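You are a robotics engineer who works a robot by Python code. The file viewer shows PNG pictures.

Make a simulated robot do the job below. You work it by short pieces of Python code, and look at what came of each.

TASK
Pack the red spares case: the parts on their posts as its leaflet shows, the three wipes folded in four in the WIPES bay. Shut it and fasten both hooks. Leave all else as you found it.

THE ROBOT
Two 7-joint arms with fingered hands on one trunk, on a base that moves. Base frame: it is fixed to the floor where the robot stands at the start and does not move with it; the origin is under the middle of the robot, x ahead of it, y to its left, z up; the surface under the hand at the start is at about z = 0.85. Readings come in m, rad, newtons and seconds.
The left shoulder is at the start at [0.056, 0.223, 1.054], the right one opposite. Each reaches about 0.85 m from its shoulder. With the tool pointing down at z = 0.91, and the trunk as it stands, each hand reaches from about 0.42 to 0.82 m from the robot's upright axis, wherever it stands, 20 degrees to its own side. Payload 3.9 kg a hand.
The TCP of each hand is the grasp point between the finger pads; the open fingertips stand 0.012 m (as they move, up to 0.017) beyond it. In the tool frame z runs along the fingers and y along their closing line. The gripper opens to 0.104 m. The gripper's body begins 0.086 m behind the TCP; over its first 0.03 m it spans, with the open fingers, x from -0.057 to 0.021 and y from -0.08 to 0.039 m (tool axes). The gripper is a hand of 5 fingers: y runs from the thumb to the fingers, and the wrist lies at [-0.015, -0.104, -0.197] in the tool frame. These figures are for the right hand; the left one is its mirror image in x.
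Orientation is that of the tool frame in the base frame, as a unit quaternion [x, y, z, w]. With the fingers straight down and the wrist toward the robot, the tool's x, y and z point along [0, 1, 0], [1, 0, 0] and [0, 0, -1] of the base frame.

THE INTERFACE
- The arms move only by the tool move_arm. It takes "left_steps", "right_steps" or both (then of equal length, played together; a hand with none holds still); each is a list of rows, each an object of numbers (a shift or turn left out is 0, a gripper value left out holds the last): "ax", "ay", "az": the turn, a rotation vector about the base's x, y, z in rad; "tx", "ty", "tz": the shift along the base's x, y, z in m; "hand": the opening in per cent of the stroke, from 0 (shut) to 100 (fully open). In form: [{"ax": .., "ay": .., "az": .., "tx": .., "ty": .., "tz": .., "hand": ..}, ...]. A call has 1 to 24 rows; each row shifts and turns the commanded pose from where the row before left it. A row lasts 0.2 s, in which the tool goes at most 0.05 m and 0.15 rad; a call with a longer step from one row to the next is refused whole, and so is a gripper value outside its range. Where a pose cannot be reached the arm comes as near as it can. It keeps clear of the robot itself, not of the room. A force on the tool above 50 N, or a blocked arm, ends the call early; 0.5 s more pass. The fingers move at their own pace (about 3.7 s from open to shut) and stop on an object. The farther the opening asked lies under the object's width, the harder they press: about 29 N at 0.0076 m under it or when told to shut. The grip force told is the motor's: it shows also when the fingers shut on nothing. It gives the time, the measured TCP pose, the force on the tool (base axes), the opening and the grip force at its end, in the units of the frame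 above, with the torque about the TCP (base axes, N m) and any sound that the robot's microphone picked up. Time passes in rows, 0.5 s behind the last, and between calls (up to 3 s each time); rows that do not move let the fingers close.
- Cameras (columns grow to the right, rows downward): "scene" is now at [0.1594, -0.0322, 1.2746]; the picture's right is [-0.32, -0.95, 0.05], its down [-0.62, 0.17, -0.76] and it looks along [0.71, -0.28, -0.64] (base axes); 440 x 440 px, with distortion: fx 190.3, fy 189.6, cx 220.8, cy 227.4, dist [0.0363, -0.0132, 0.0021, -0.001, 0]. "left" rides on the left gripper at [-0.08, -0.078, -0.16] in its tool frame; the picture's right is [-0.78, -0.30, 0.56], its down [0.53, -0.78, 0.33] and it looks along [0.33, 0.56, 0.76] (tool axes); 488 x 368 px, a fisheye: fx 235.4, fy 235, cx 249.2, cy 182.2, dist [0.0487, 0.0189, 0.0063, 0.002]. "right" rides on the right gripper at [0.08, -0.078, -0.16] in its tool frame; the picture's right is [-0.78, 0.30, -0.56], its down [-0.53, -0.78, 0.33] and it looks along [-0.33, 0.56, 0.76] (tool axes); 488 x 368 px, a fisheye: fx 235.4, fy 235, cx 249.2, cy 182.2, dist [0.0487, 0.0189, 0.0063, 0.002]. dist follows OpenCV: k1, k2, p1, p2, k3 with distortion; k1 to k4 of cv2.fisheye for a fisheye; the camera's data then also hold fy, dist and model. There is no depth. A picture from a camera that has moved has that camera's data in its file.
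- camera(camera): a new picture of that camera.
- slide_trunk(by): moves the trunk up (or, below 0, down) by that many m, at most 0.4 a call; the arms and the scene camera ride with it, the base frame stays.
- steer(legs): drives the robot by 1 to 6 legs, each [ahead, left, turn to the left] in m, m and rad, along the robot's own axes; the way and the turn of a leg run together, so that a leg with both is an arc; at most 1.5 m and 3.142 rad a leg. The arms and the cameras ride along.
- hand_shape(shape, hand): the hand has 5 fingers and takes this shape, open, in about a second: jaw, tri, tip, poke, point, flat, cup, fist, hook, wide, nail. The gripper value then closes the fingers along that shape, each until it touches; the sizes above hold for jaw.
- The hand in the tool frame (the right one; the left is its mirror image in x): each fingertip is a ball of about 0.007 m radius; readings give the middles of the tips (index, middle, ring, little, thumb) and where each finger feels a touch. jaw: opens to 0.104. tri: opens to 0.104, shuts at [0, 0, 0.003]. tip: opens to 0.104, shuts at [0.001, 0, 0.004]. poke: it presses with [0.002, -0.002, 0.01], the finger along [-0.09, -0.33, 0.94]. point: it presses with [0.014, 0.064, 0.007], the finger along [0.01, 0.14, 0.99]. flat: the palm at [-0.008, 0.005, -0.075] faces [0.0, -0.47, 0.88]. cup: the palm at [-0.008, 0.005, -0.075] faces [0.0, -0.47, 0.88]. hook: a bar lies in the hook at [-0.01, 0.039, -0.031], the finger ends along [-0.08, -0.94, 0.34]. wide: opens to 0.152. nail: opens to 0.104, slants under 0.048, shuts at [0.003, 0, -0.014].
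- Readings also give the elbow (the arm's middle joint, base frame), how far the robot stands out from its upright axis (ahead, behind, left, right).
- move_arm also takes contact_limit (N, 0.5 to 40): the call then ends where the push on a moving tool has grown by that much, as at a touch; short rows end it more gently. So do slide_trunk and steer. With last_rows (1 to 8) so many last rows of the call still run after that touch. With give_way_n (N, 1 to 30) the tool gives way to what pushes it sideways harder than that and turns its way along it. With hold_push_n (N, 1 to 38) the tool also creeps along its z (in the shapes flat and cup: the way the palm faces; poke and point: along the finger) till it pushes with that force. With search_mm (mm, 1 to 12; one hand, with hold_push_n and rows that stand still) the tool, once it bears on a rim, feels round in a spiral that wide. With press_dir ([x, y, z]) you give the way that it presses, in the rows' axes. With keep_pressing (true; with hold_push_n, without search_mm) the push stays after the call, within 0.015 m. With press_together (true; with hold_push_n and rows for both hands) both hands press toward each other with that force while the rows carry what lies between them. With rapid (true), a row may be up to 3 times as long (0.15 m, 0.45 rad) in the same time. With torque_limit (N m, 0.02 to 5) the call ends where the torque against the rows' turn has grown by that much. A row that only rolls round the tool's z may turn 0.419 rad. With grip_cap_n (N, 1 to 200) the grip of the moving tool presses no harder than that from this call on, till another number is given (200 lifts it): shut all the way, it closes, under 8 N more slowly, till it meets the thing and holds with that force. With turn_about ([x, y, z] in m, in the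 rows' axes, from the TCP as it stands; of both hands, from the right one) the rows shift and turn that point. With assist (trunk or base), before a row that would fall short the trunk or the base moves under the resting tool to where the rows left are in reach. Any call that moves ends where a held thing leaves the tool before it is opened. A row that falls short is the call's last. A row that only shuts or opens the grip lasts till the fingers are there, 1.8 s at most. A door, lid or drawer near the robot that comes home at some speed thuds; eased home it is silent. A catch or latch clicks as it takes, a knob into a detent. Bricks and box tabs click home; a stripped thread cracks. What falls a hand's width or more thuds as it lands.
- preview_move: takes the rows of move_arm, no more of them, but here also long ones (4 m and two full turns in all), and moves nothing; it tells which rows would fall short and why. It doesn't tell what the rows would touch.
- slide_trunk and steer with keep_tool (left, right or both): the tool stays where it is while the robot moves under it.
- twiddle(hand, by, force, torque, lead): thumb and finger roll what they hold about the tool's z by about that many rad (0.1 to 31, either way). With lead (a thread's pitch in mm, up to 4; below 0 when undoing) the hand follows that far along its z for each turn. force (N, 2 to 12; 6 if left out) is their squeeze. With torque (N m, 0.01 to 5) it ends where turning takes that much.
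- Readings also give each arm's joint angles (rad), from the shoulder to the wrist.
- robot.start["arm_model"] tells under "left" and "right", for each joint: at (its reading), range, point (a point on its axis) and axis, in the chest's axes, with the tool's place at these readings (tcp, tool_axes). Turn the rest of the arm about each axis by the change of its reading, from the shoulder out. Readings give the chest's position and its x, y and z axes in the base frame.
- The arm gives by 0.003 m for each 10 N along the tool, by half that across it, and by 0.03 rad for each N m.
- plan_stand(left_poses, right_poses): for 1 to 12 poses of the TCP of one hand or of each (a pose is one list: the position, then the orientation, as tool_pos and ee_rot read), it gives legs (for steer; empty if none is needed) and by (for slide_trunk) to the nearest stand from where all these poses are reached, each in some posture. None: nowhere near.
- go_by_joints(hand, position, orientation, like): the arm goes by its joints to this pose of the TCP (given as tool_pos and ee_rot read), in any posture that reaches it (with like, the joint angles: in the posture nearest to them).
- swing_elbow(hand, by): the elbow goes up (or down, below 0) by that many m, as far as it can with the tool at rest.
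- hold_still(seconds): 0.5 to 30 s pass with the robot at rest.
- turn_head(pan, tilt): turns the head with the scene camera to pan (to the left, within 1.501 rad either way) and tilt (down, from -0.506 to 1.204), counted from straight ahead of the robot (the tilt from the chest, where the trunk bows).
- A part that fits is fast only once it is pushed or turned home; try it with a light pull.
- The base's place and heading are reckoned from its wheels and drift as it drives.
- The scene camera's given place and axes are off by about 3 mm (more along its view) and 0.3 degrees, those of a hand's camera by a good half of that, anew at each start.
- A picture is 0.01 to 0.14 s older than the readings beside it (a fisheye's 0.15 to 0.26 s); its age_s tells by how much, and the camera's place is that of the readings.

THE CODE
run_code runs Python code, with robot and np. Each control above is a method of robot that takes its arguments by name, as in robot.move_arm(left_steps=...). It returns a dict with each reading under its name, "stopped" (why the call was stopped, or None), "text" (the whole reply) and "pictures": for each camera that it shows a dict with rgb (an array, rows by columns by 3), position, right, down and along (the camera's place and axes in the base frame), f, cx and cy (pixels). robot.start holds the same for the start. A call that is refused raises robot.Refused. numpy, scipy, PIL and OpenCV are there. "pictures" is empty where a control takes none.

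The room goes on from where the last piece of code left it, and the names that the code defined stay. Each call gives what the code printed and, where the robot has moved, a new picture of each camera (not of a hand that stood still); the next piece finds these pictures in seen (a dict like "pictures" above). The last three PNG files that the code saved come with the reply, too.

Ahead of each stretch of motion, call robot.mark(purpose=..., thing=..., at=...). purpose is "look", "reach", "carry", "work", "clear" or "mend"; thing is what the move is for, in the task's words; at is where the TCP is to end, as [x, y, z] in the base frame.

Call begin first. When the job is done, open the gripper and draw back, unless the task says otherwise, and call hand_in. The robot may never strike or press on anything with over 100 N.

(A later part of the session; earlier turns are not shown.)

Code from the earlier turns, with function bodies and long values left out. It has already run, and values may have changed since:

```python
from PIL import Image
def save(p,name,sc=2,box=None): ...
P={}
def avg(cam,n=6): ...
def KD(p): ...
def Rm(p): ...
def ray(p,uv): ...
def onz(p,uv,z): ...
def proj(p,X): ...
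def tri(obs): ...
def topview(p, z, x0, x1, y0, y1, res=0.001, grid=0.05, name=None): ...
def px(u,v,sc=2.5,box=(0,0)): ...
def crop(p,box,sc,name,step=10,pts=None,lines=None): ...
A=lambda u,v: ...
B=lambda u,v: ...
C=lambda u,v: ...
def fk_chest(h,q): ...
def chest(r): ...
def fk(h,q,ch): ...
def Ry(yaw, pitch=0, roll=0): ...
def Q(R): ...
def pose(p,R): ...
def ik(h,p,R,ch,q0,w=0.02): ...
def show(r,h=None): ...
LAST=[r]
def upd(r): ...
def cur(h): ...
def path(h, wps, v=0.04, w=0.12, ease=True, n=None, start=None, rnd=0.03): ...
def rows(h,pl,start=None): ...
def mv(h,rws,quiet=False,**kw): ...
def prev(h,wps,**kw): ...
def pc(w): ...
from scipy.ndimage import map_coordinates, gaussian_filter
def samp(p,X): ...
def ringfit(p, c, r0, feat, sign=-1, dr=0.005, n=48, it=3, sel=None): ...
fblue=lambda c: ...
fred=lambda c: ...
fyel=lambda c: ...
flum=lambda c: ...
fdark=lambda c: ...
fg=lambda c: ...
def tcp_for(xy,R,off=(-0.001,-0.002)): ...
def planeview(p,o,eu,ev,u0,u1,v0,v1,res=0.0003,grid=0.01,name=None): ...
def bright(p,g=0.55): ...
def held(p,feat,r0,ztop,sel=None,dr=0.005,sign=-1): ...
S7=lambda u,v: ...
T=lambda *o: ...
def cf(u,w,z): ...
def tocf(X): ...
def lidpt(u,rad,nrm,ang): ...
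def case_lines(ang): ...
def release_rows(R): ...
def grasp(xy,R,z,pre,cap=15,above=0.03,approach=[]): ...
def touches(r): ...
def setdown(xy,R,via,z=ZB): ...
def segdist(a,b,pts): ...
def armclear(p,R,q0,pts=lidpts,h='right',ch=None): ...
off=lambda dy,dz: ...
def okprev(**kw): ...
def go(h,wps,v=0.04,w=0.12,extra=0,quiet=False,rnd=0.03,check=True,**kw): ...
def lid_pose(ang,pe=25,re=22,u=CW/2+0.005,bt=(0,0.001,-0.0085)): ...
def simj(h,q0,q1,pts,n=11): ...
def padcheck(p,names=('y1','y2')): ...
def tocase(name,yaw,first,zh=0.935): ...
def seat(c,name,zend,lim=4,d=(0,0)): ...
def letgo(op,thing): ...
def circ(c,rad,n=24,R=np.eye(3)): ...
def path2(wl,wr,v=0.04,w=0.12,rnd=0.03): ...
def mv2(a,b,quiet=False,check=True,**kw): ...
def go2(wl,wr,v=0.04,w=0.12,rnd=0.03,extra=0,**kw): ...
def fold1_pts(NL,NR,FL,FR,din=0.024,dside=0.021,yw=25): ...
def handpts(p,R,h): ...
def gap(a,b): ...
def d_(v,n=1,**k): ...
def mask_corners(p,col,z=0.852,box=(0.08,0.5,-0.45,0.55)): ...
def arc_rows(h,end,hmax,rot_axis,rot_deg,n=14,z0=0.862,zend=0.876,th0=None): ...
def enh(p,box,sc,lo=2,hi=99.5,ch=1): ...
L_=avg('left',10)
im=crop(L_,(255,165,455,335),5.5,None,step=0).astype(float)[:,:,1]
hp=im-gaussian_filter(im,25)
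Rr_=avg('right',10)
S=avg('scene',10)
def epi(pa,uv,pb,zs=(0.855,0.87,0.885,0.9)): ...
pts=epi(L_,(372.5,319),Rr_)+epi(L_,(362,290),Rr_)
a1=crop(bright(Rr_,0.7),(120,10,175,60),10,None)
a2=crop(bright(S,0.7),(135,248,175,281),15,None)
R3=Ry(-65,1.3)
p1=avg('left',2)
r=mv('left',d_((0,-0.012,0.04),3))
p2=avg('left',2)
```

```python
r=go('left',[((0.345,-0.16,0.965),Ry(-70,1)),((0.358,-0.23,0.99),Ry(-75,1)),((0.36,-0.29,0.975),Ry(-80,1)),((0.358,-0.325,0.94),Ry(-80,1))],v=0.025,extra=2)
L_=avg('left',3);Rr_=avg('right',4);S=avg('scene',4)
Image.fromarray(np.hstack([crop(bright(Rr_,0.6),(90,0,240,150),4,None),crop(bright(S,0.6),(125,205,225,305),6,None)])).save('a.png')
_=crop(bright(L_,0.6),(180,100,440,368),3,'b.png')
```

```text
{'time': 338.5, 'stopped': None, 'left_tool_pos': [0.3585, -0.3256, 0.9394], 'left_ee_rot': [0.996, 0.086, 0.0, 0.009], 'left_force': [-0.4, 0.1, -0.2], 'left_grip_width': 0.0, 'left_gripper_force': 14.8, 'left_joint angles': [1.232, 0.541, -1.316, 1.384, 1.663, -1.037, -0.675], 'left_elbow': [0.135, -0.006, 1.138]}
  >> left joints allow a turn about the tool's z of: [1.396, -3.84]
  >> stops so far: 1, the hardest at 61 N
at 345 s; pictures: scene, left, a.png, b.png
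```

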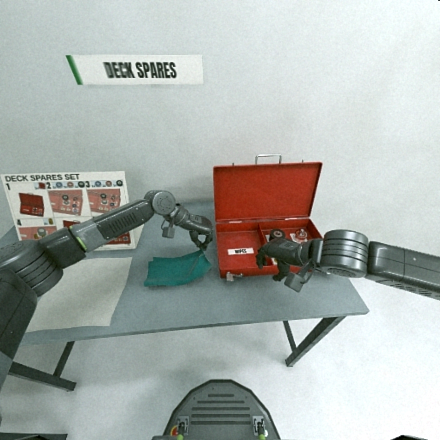

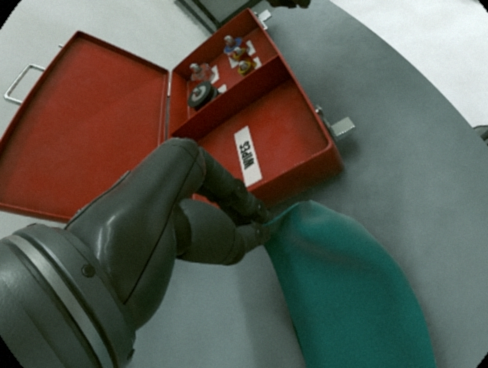

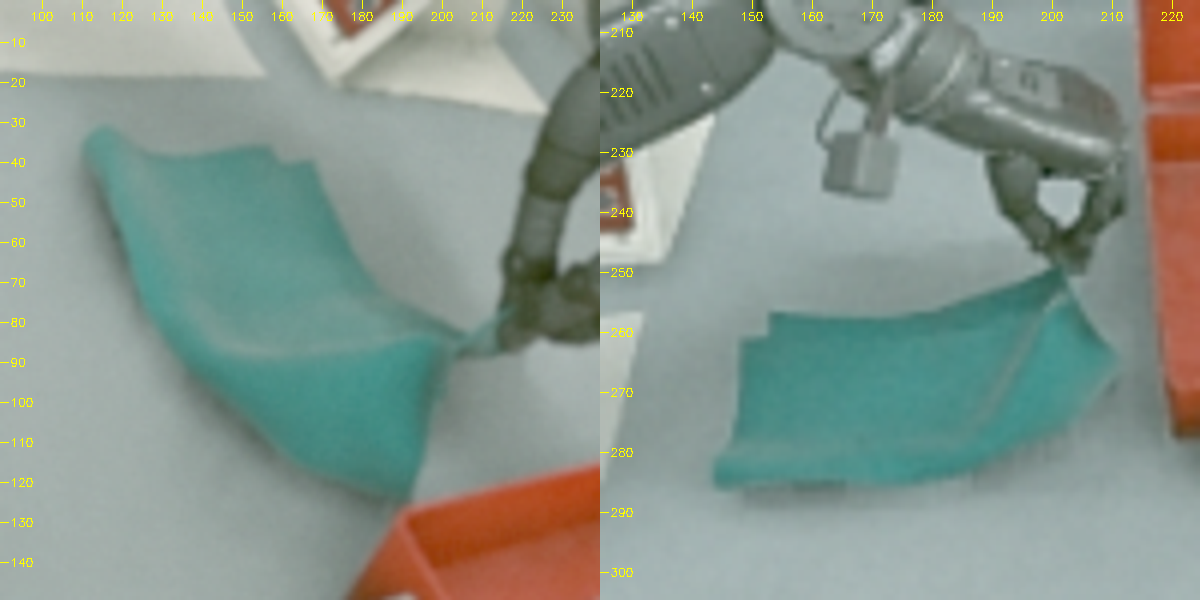

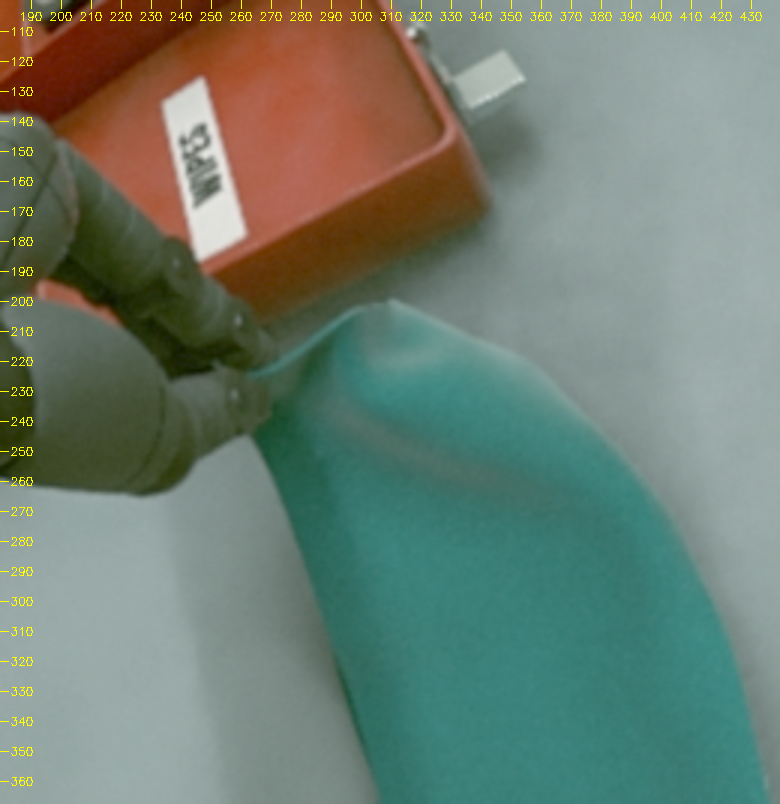

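```python
r=go('left',[((0.32,-0.325,0.955),None),((0.275,-0.322,0.955),Ry(-70,1))],v=0.02,extra=3)
L_=avg('left',3);Rr_=avg('right',4);S=avg('scene',4)
Image.fromarray(np.hstack([crop(bright(Rr_,0.6),(90,0,240,150),4,None),crop(bright(S,0.6),(125,205,225,305),6,None)])).save('a.png')
_=crop(bright(L_,0.6),(160,100,420,368),3,'b.png')
```

```text
{'time': 351.2, 'stopped': None, 'left_tool_pos': [0.2743, -0.3219, 0.9554], 'left_ee_rot': [0.985, 0.173, 0.0, 0.007], 'left_force': [0.0, 0.5, -0.4], 'left_grip_width': 0.0, 'left_gripper_force': 15.0, 'left_joint angles': [1.236, 0.74, -1.381, 1.866, 1.393, -0.942, -0.124], 'left_elbow': [0.1031, 0.049, 1.148]}
  >> left joints allow a turn about the tool's z of: [2.967, -2.793]
  >> stops so far: 1, the hardest at 61 N
at 351 s; pictures: scene, left, a.png, b.png
```

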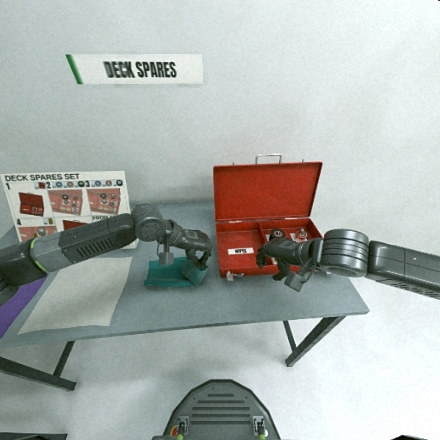

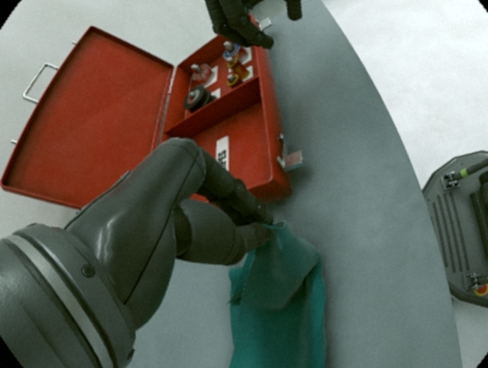

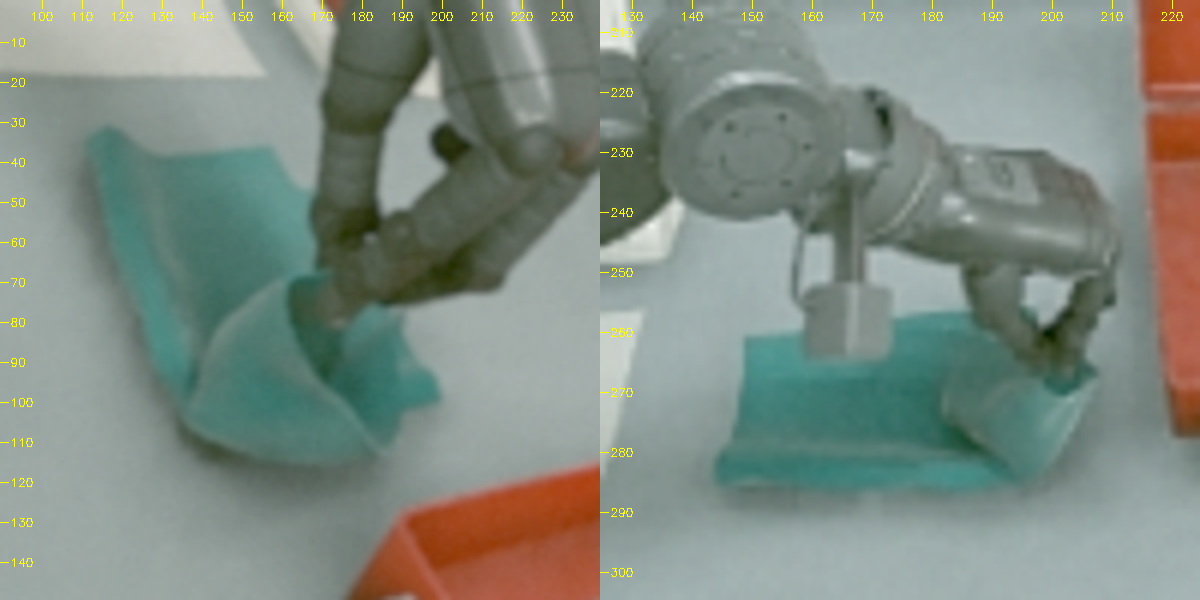

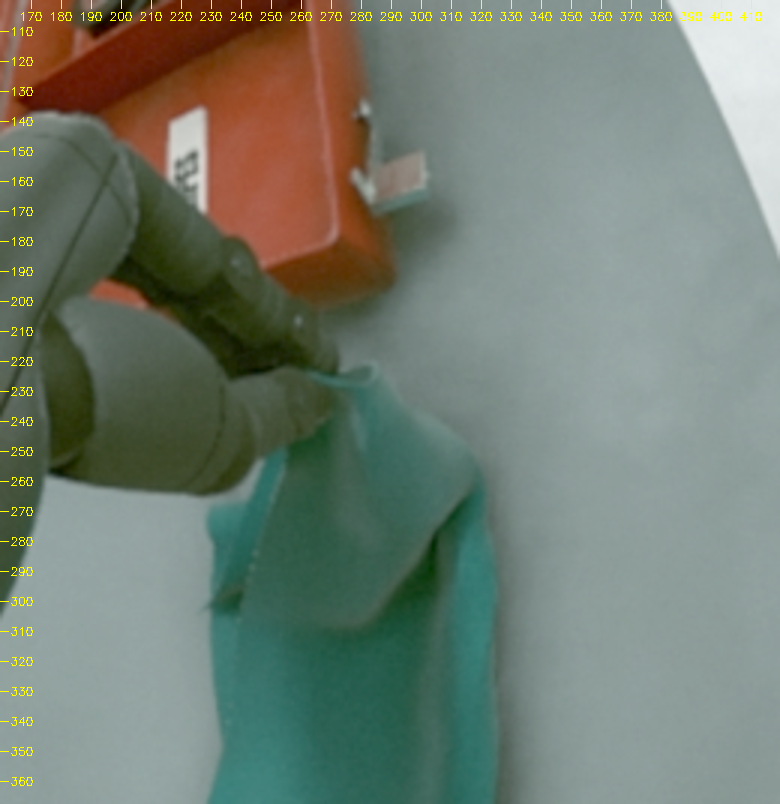

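```python
import inspect
P['s_a']=avg('scene',4); P['r_a']=avg('right',3); P['l_a']=avg('left',3)
save(P['s_a'],'s.png',2); save(P['r_a'],'r.png',2); save(P['l_a'],'l.png',2)
print(cur('left'),cur('right'))
```

```text
(array([ 0.2743, -0.3219,  0.9554]), array([[ 0.9402,  0.3407,  0.0024],
       [ 0.3407, -0.9401, -0.0138],
       [-0.0024,  0.0138, -0.9999]])) (array([ 0.2197, -0.52  ,  0.9892]), array([[-0.5746,  0.8155,  0.0695],
       [ 0.8184,  0.5727,  0.0471],
       [-0.0014,  0.084 , -0.9965]]))
at 351 s; pictures: s.png, r.png, l.png
```

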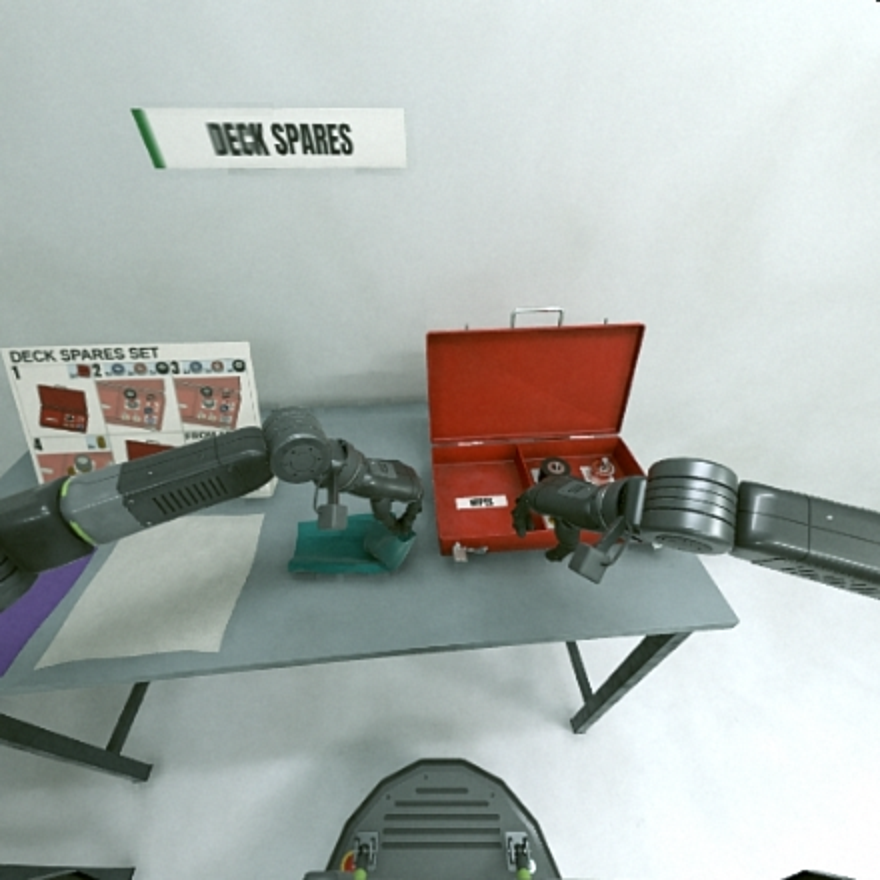

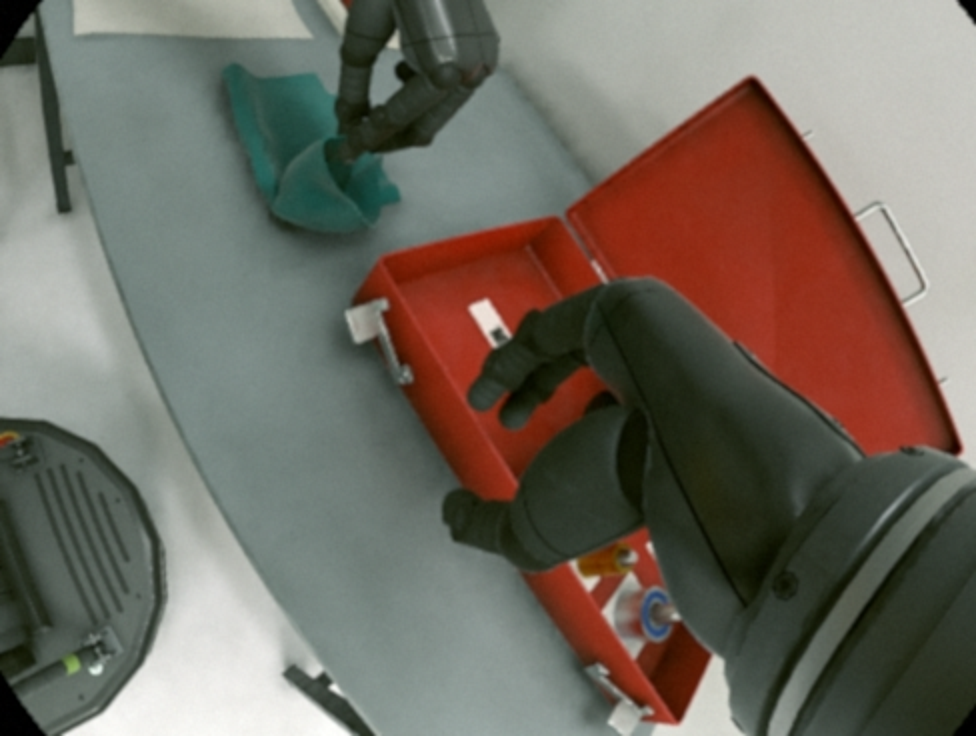

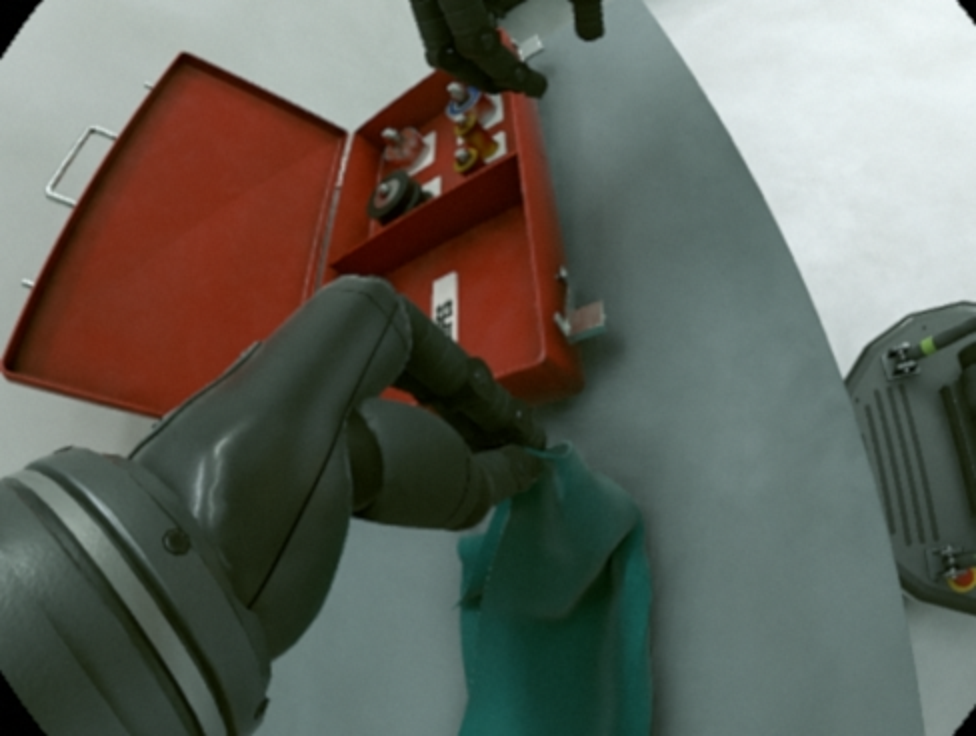

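```python
def gam(p,g=0.6):
    q=dict(p);q['rgb']=(255*(p['rgb']/255.)**g).astype(np.uint8);return q
crop(gam(P['s_a']),(135,240,225,300),10,'s.png',step=10)
crop(gam(P['r_a']),(100,20,220,130),8,'r.png',step=10)
crop(gam(P['l_a']),(210,200,350,368),6,'l.png',step=10)
print(P['s_a']['position'],P['r_a']['position'],P['l_a']['position'])
print(LAST[0]['text'])
```

```text
[-0.0833 -0.3761  1.4467] [ 0.0995 -0.5071  1.1418] [ 0.1714 -0.2736  1.114 ]
time: 351.2
left_tool_pos: [0.2743, -0.3219, 0.9554]
left_ee_rot: [0.985, 0.173, 0.0, 0.007]
left_force: [0.0, 0.5, -0.4]
left_mean force: [-0.08, 0.46, -0.35]
left_torque: [-0.08, -0.02, 0.0]
left_grip_width: 0.0
left_gripper_force: 15.0
left_shape: tri
left_fingertips: [[-0.007, 0.002, 0.0036], [0.0083, -0.0041, 0.0021], [0.0244, -0.0042, -0.0658], [0.0365, -0.006, -0.0704], [-0.0014, -0.0056, 0.0033]]
left_joint angles: [1.236, 0.74, -1.381, 1.866, 1.393, -0.942, -0.124]
left_elbow: [0.1031, 0.049, 1.148]
right_tool_pos: [0.2197, -0.52, 0.9892]
right_ee_rot: [0.461, 0.887, 0.037, 0.02]
right_force: [0.3, -0.6, -0.1]
right_mean force: [0.2, -0.57, -0.15]
right_torque: [0.09, 0.05, 0.04]
right_grip_width: 0.0335
right_gripper_force: 0.1
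right_shape: tri
right_fingertips: [[0.0092, 0.0243, 0.0037], [-0.0089, 0.0247, 0.0042], [-0.0253, -0.0067, -0.0547], [-0.0365, -0.008, -0.0618], [0.0005, -0.0254, 0.0038]]
right_joint angles: [1.208, 1.059, -1.358, 2.321, 0.904, -1.025, 0.721]
right_elbow: [0.004, -0.877, 1.17]
left joints allow a turn about the tool's z of: [2.967, -2.793]
trunk travel left (down, up): [-0.346, 0.046]
robot x, y, heading: [-0.1683, -0.3715, -0.029]
stands out: [0.5, 0.34, 0.5, 0.57]
chest position: [-0.1884, -0.3733, 1.2306]
chest axes: [[0.9996, -0.0267, -0.0101], [0.0267, 0.9996, 0.0004], [0.0101, -0.0007, 0.9999]]
head pan, tilt: [0.002, 0.749]
stops so far: 1, the hardest at 61 N
at 351 s; pictures: s.png, r.png, l.png
```

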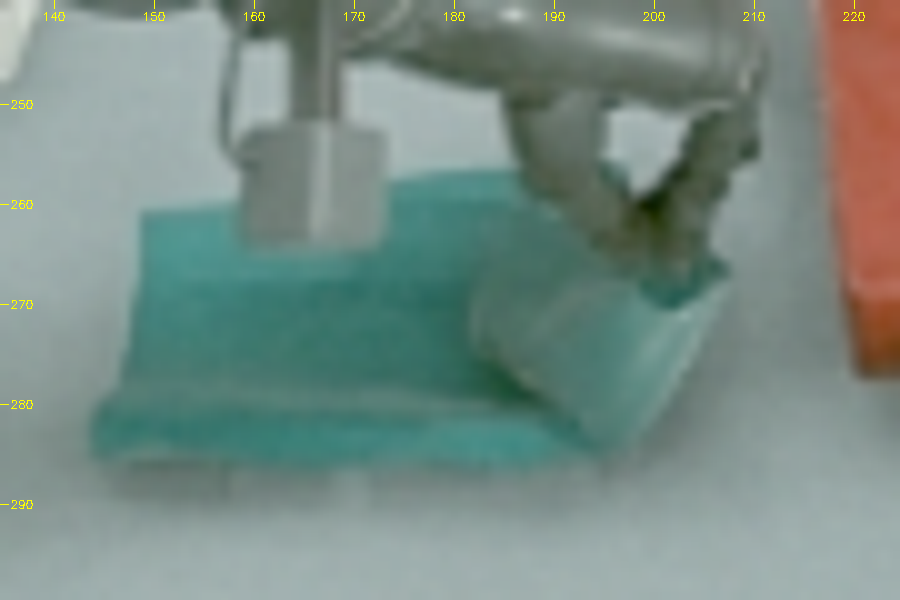

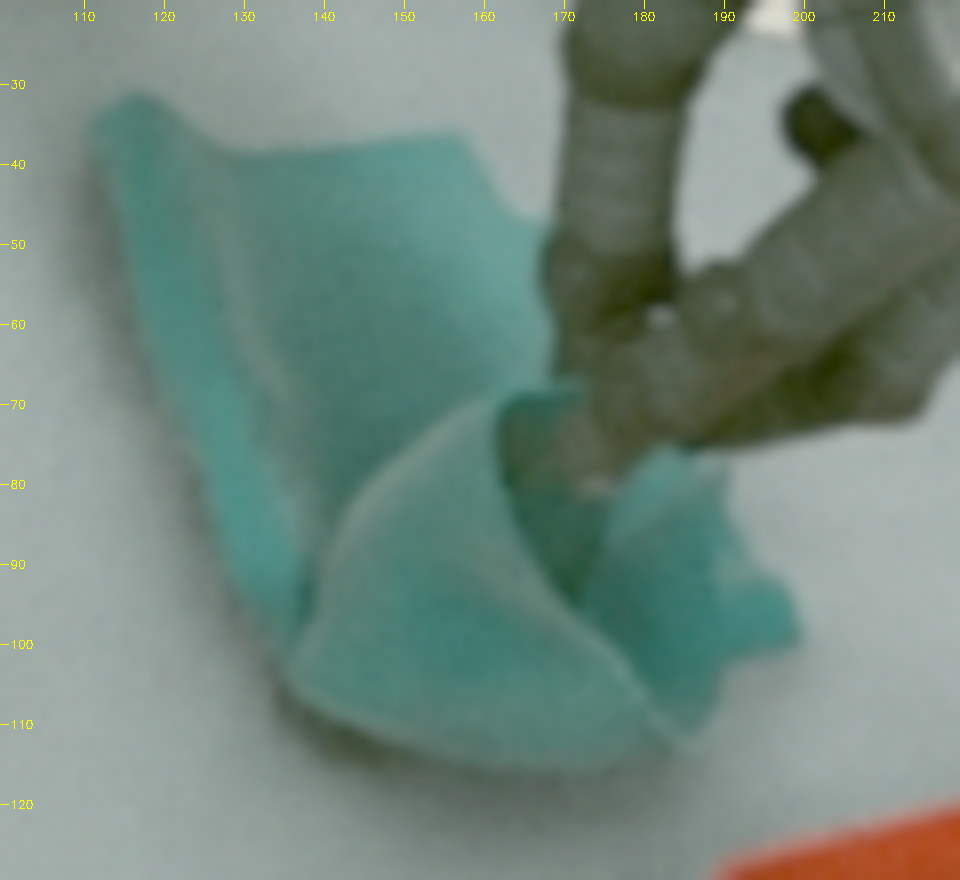

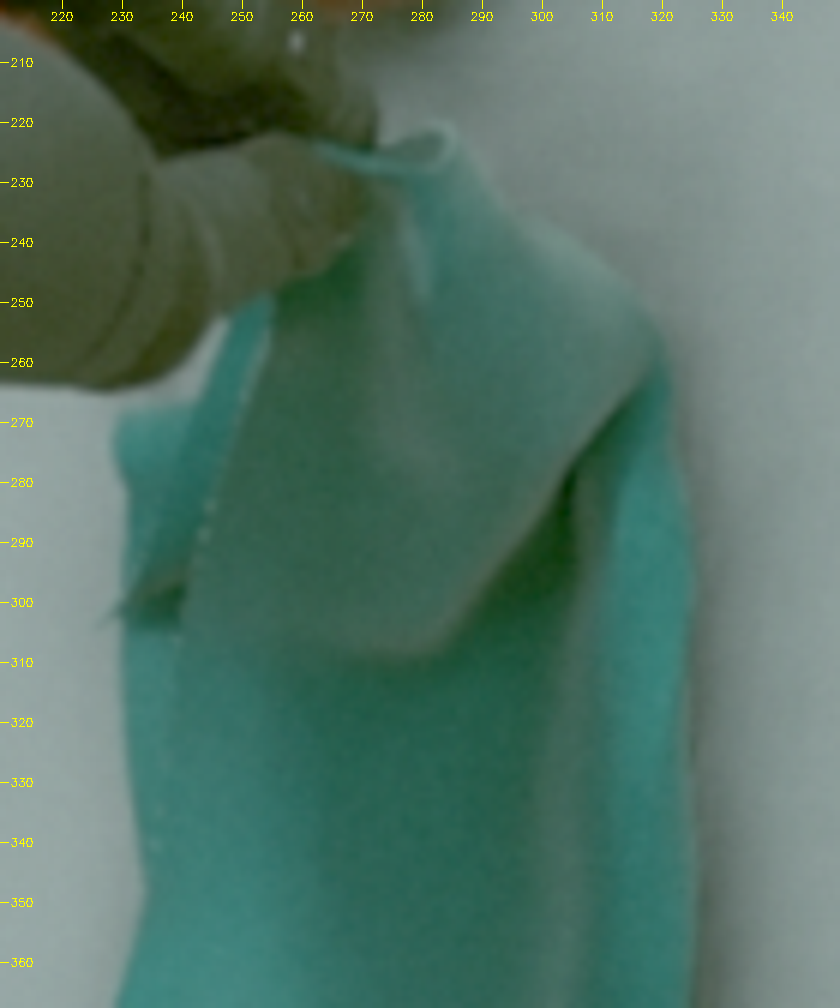

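```python
ims=[topview(gam(P[k],0.7),0.855,0.1,0.45,-0.42,-0.05,0.001,0.05) for k in ['s19','s20','s21','s22','s23','s24']]
Image.fromarray(np.vstack([np.hstack(ims[:3]),np.hstack(ims[3:])])).save('a.png')
ks=['l14','l15','l16','l17','l18','l19']
ims=[gam(P[k],0.7)['rgb'] for k in ks]
Image.fromarray(np.vstack([np.hstack(ims[:3]),np.hstack(ims[3:])])).save('b.png')
ks=['r42','r43','r44','r45','r46','r47']
ims=[gam(P[k],0.7)['rgb'] for k in ks]
Image.fromarray(np.vstack([np.hstack(ims[:3]),np.hstack(ims[3:])])).save('c.png')
```

```text
at 351 s; pictures: a.png, b.png, c.png
```

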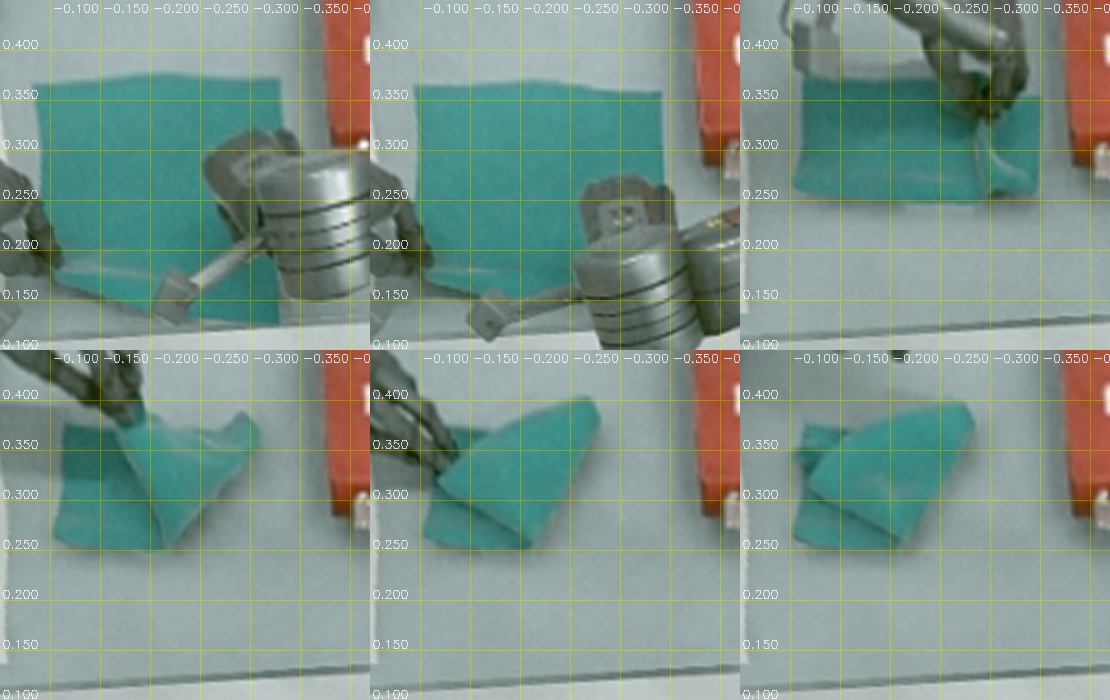

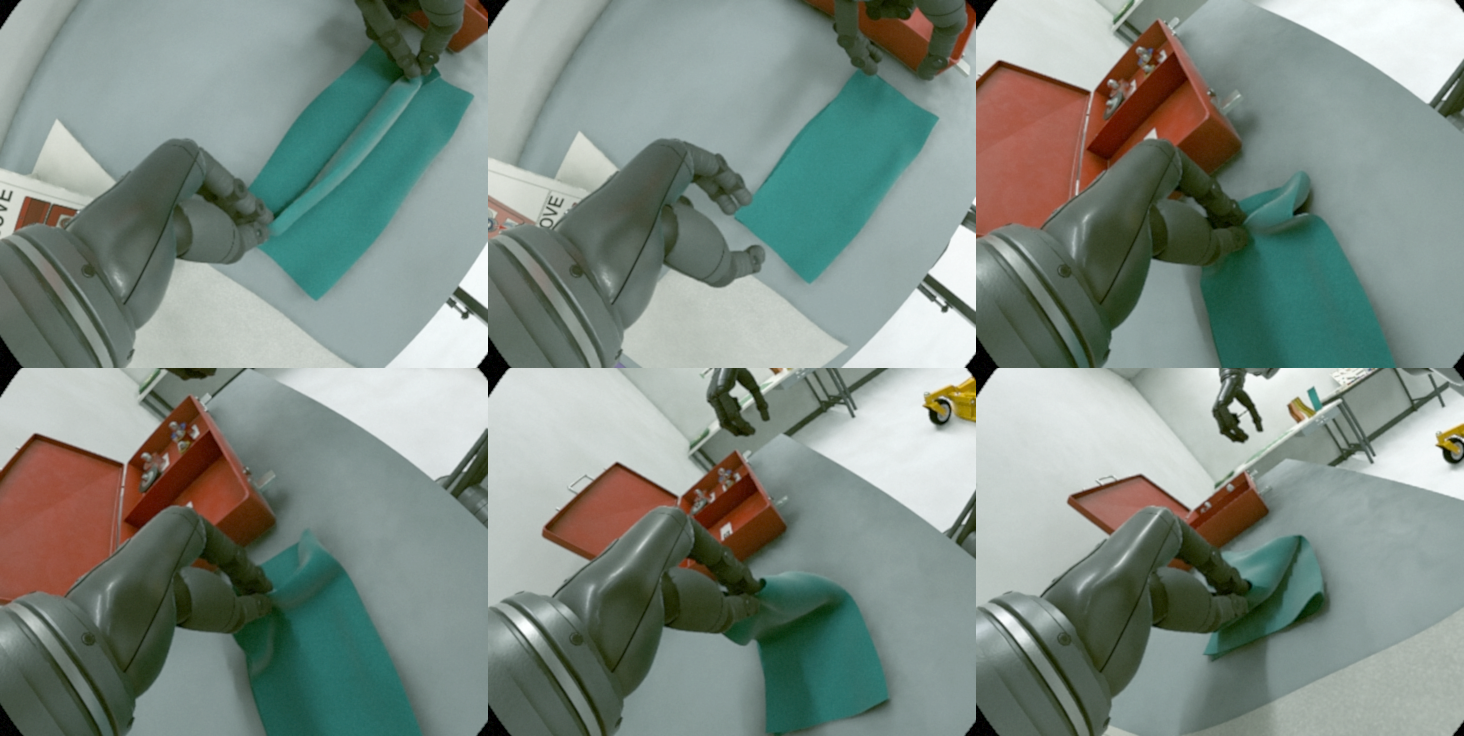

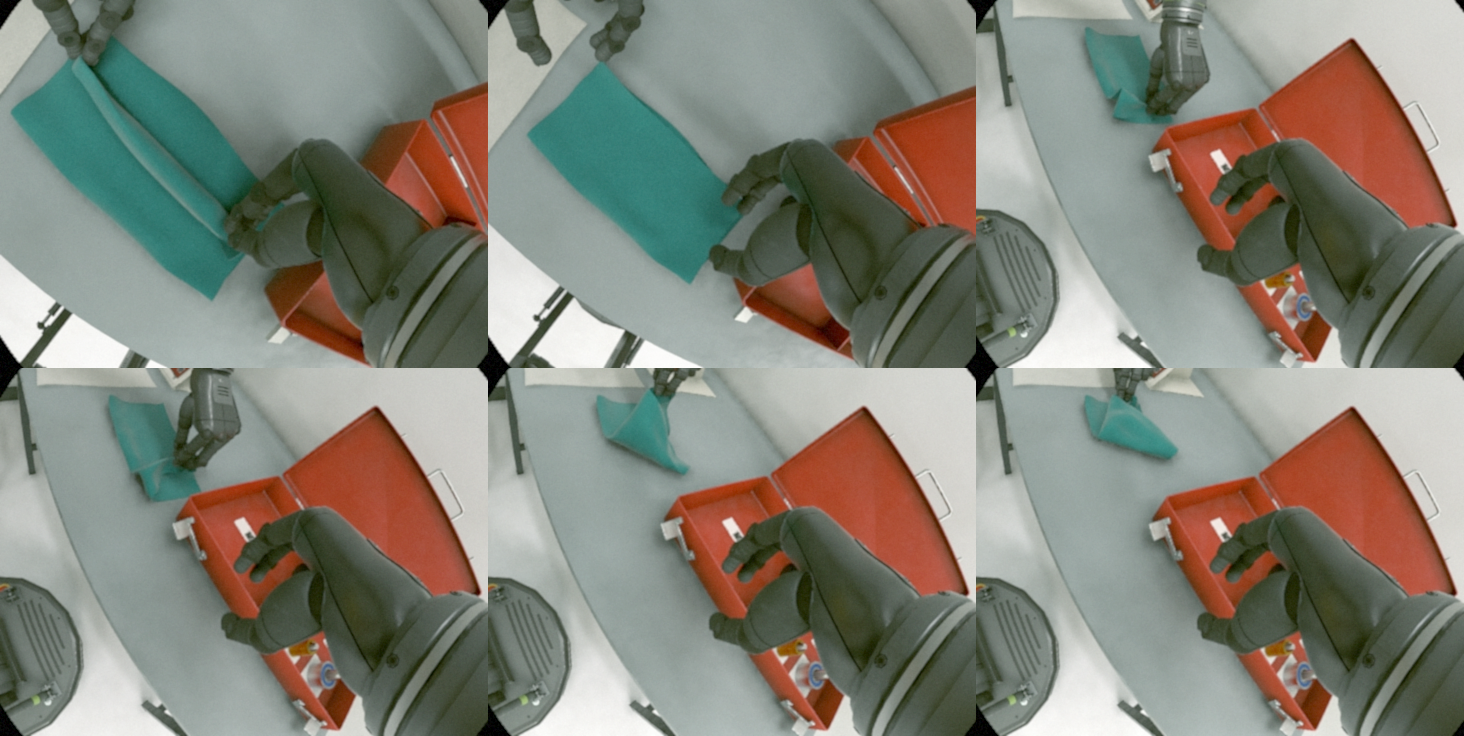

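```python
P['r_a']=avg('right',10); P['l_a']=avg('left',10); P['s_a']=avg('scene',10)
def st(im,lo=1,hi=99):
    im=im.astype(float);a=np.percentile(im,lo);b=np.percentile(im,hi);return np.clip((im-a)/(b-a)*255,0,255).astype(np.uint8)
def gch(p,lo,hi):
    q=dict(p);g=p['rgb'][...,1].astype(float);g=np.clip((g-lo)/(hi-lo),0,1)*255
    q['rgb']=np.dstack([g]*3).astype(np.uint8);return q
ims=[topview(gam(P[k],0.7),0.856,0.22,0.42,-0.38,-0.18,0.0004,0.02) for k in ['s_a','r_a','l_a']]
Image.fromarray(np.hstack(ims)).save('a.png')
print(P['r_a']['rgb'][85:105:4,180:200:4,1],P['l_a']['rgb'][270:310:8,228:250:4,1])
crop(gch(P['r_a'],30,140),(150,55,210,125),14,'r.png',step=10)
crop(gch(P['l_a'],25,120),(215,235,285,325),11,'l.png',step=10)
```

```text
[[ 74  72  81 113 126]
 [ 64  71  78  99 127]
 [ 61  69  76  93  93]
 [ 58  69  75  86  91]
 [ 60  68  74  77  86]] [[108  86  83  76  60  60]
 [109  68  65  59  56  50]
 [109  65  59  51  50  50]
 [109  72  47  42  52  52]
 [ 86  50  39  52  57  54]]
at 351 s; pictures: a.png, r.png, l.png
```

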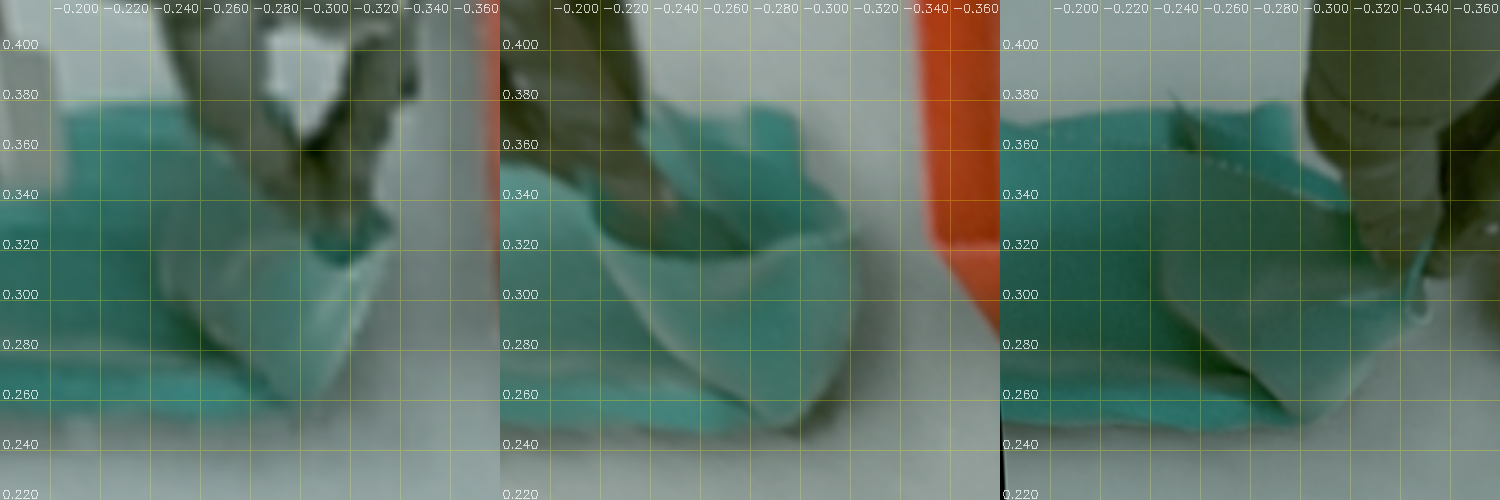

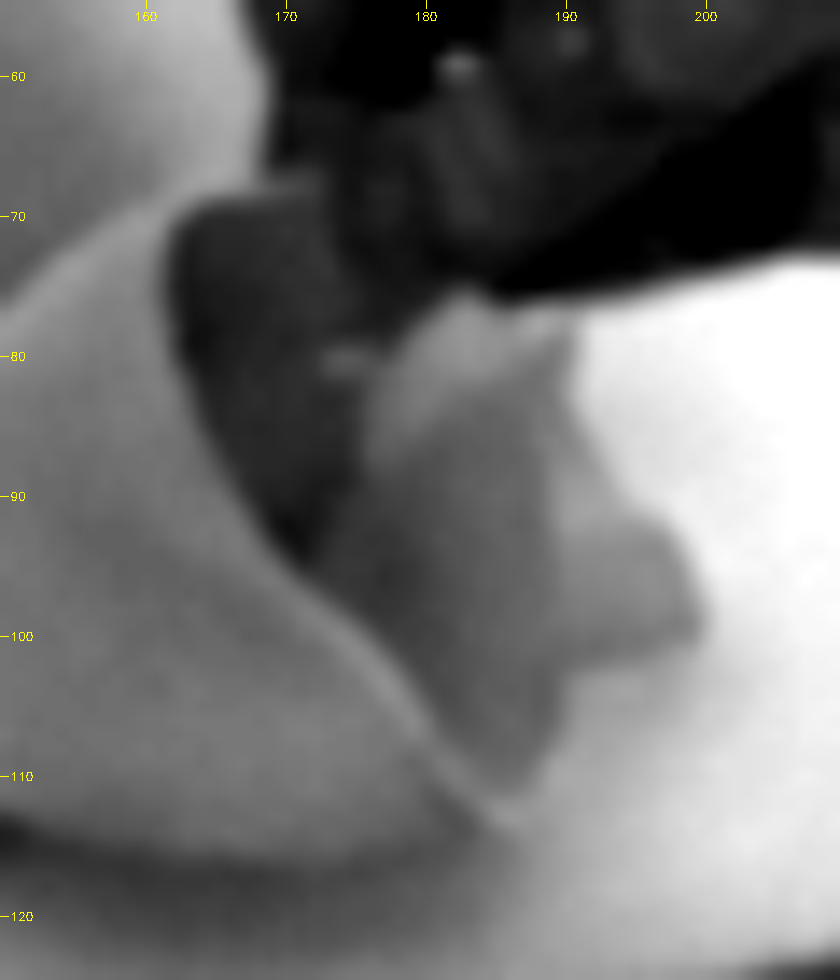

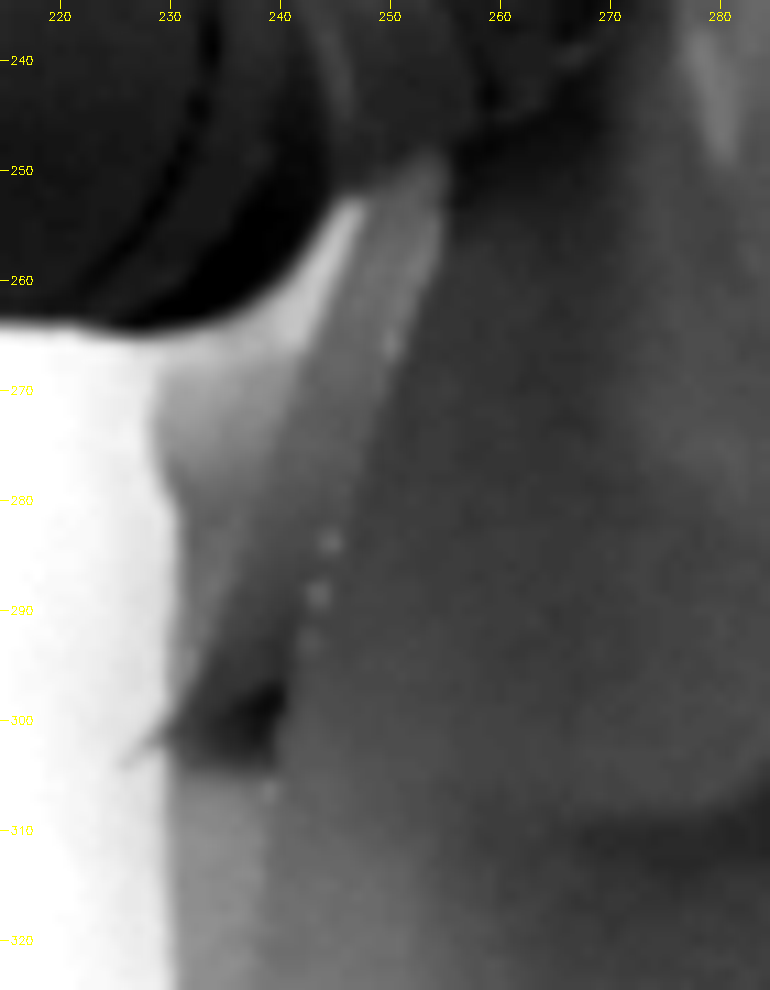

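```python
print(tri([(P['l_a'],(225.5,304)),(P['r_a'],(191,77))]))
print(tri([(P['l_a'],(229,268)),(P['r_a'],(200,99.5))]))
print(tri([(P['l_a'],(228,273)),(P['r_a'],(197,92))]))
# edge of the flap: match along epipolar lines
Ledge=np.array([(225.5,304),(231,299),(236,286),(240,273),(244,262),(247,253)],float)
Redge=np.array([(191,77),(190,83),(189,90),(189.5,98),(189,105),(187.5,111),(186,113)],float)
def dens(E,n=20): return np.concatenate([np.linspace(a,b,n) for a,b in zip(E[:-1],E[1:])])
def raydist(p,uv,q,uvs):
    d1=ray(p,uv)[0];o1=np.array(p['position']);D=ray(q,uvs);o2=np.array(q['position'])
    n=np.cross(d1,D);n/=np.linalg.norm(n,axis=1)[:,None];return np.abs(n@(o2-o1))
Rd=dens(Redge)
for uv in Ledge:
    e=raydist(P['l_a'],uv,P['r_a'],Rd);i=e.argmin();print(uv,Rd[i].round(1),e[i].round(4),tri([(P['l_a'],uv),(P['r_a'],Rd[i])]))
```

```text
(array([ 0.3751, -0.2484,  0.8653]), [array([0.7, 0.1]), array([ 0.4, -0.2])])
(array([ 0.3766, -0.2966,  0.856 ]), [array([1.1, 0.2]), array([ 0.8, -0.3])])
(array([ 0.3669, -0.2889,  0.8694]), [array([1.5, 0.2]), array([ 1. , -0.4])])
[225.5 304. ] [191.  77.] 0.0017 (array([ 0.3751, -0.2484,  0.8653]), [array([0.7, 0.1]), array([ 0.4, -0.2])])
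[231. 299.] [190.2  81.7] 0.0 (array([ 0.3723, -0.255 ,  0.8589]), [array([ 0., -0.]), array([ 0., -0.])])
[236. 286.] [189.6  85.9] 0.0001 (array([ 0.3579, -0.2724,  0.8671]), [array([ 0.1, -0. ]), array([ 0., -0.])])
[240. 273.] [189.2  88.5] 0.0 (array([ 0.3432, -0.2882,  0.8788]), [array([ 0., -0.]), array([ 0., -0.])])
[244. 262.] [189.2  93.4] 0.0001 (array([ 0.3353, -0.301 ,  0.8815]), [array([ 0., -0.]), array([ 0., -0.])])
[247. 253.] [189.5  97.6] 0.0 (array([ 0.3297, -0.3112,  0.8833]), [array([ 0., -0.]), array([ 0., -0.])])
at 351 s; pictures: none, as the robot has not moved
```

```python
def gapp(pl,Rl,pr,Rr):
    A_,B_=handpts(np.array(pl),Rl,'left'),handpts(np.array(pr),Rr,'right')
    return (np.linalg.norm(A_[:,None,:3]-B_[None,:,:3],axis=2)-A_[:,None,3]-B_[None,:,3]).min()
ch=chest(LAST[0]);ql=LAST[0]['left_joint angles'];qr=LAST[0]['right_joint angles']
for pl,Rl in [((0.235,-0.315,0.95),(-70,30)),((0.235,-0.315,0.95),(-50,35)),((0.22,-0.31,0.94),(-60,40)),((0.21,-0.31,0.93),(-70,40))]:
    o=ik('left',np.array(pl),Ry(*Rl),ch,ql);print(pl,Rl,round(o[1],4),round(o[2],3),o[3].round(2))
    for Rr in [(60,0),(75,0),(90,0),(75,10),(90,15)]:
        print('   ',Rr,[round(gapp(pl,Ry(*Rl),pr,Ry(*Rr)),3) for pr in [(0.37,-0.25,0.868),(0.37,-0.29,0.93),(0.37,-0.33,0.89)]])
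for Rr in [(60,0),(75,0),(90,0),(75,10),(90,15)]:
    o=ik('right',np.array((0.37,-0.25,0.868)),Ry(*Rr),ch,qr);print(Rr,round(o[1],4),round(o[2],3),o[3].round(2))
```

```text
(0.235, -0.315, 0.95) (-70, 30) 0.0 0.0 [1.99 1.41 1.34 0.48 1.21 1.64 2.39]
    (60, 0) [np.float64(-0.04), np.float64(0.018), np.float64(0.025)]
    (75, 0) [np.float64(-0.016), np.float64(0.039), np.float64(0.044)]
    (90, 0) [np.float64(0.013), np.float64(0.063), np.float64(0.066)]
    (75, 10) [np.float64(-0.012), np.float64(0.05), np.float64(0.052)]
    (90, 15) [np.float64(0.019), np.float64(0.075), np.float64(0.088)]
(0.235, -0.315, 0.95) (-50, 35) 0.0 0.0 [1.42 1.25 1.86 0.29 2.23 1.52 2.81]
    (60, 0) [np.float64(-0.019), np.float64(0.031), np.float64(0.026)]
    (75, 0) [np.float64(0.001), np.float64(0.052), np.float64(0.046)]
    (90, 0) [np.float64(0.015), np.float64(0.074), np.float64(0.069)]
    (75, 10) [np.float64(-0.013), np.float64(0.054), np.float64(0.055)]
    (90, 15) [np.float64(0.021), np.float64(0.077), np.float64(0.09)]
(0.22, -0.31, 0.94) (-60, 40) 0.0 0.0 [1.7  1.45 1.46 0.39 1.73 1.93 2.79]
    (60, 0) [np.float64(-0.003), np.float64(0.052), np.float64(0.044)]
    (75, 0) [np.float64(0.019), np.float64(0.074), np.float64(0.064)]
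    (90, 0) [np.float64(0.036), np.float64(0.093), np.float64(0.088)]
    (75, 10) [np.float64(0.009), np.float64(0.071), np.float64(0.071)]
    (90, 15) [np.float64(0.041), np.float64(0.096), np.float64(0.108)]
(0.21, -0.31, 0.93) (-70, 40) 0.0001 0.001 [1.43 1.31 1.85 0.49 0.96 1.55 1.9 ]
    (60, 0) [np.float64(0.002), np.float64(0.06), np.float64(0.056)]
    (75, 0) [np.float64(0.024), np.float64(0.081), np.float64(0.075)]
    (90, 0) [np.float64(0.05), np.float64(0.104), np.float64(0.098)]
    (75, 10) [np.float64(0.022), np.float64(0.083), np.float64(0.08)]
    (90, 15) [np.float64(0.052), np.float64(0.107), np.float64(0.116)]
(60, 0) 0.0001 0.0 [1.81 0.41 1.17 0.98 1.67 1.17 2.9 ]
(75, 0) 0.0001 0.001 [1.84 0.34 1.31 0.82 1.5  1.05 2.4 ]
(90, 0) 0.0002 0.001 [1.83 0.23 1.46 0.56 1.42 0.89 1.95]
(75, 10) 0.0001 0.001 [1.92 0.43 1.37 0.93 1.44 1.18 2.31]
(90, 15) 0.0002 0.001 [1.94 0.32 1.61 0.65 1.28 0.94 1.76]
at 351 s; pictures: none, as the robot has not moved
```

```python
robot.mark(purpose='mend',thing='teal wipe',at=[0.355,-0.315,0.94])
a,b=path2([((0.228,-0.316,0.945),Ry(-60,38),None)],[((0.31,-0.44,0.99),Ry(62,4),pc(0.026)),((0.355,-0.315,0.94),Ry(82,2),None)])
print(len(a),gap(a,b))
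r=mv2(a,b)
P['s_b']=avg('scene',6); P['r_b']=avg('right',6); P['l_b']=avg('left',6)
save(gam(P['r_b'],0.7),'r.png',2);save(gam(P['l_b'],0.7),'l.png',2)
ims=[topview(gam(P[k],0.7),0.858,0.2,0.42,-0.39,-0.19,0.0004,0.02) for k in ['s_b','r_b','l_b']]
Image.fromarray(np.hstack(ims)).save('a.png')
```

```text
9 [0.112 0.091 0.075 0.068 0.061 0.058 0.069 0.077 0.081]
{'time': 354.3, 'stopped': None, 'left_tool_pos': [0.2288, -0.3157, 0.9446], 'left_ee_rot': [0.914, 0.244, 0.083, 0.315], 'left_force': [-0.2, 0.4, -0.5], 'left_grip_width': 0.0, 'left_gripper_force': 14.9, 'left_joint angles': [0.644, 1.037, -1.171, 2.121, 0.925, -0.129, 0.045], 'left_elbow': [-0.022, 0.119, 1.089], 'right_tool_pos': [0.3549, -0.315, 0.9406], 'right_ee_rot': [0.071, 0.997, 0.019, -0.001], 'right_force': [0.1, -0.6, 0.0], 'right_grip_width': 0.0256, 'right_gripper_force': 0.0, 'right_joint angles': [1.281, 0.22, -1.377, 1.19, 1.637, -0.995, -0.627], 'right_elbow': [0.154, -0.657, 1.139]}
  >> left joints allow a turn about the tool's z of: [0.0, -1.571]
  >> right joints allow a turn about the tool's z of: [2.793, -0.698]
  >> stops so far: 1, the hardest at 61 N
at 354 s; pictures: scene, right, left, r.png, l.png, a.png
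```

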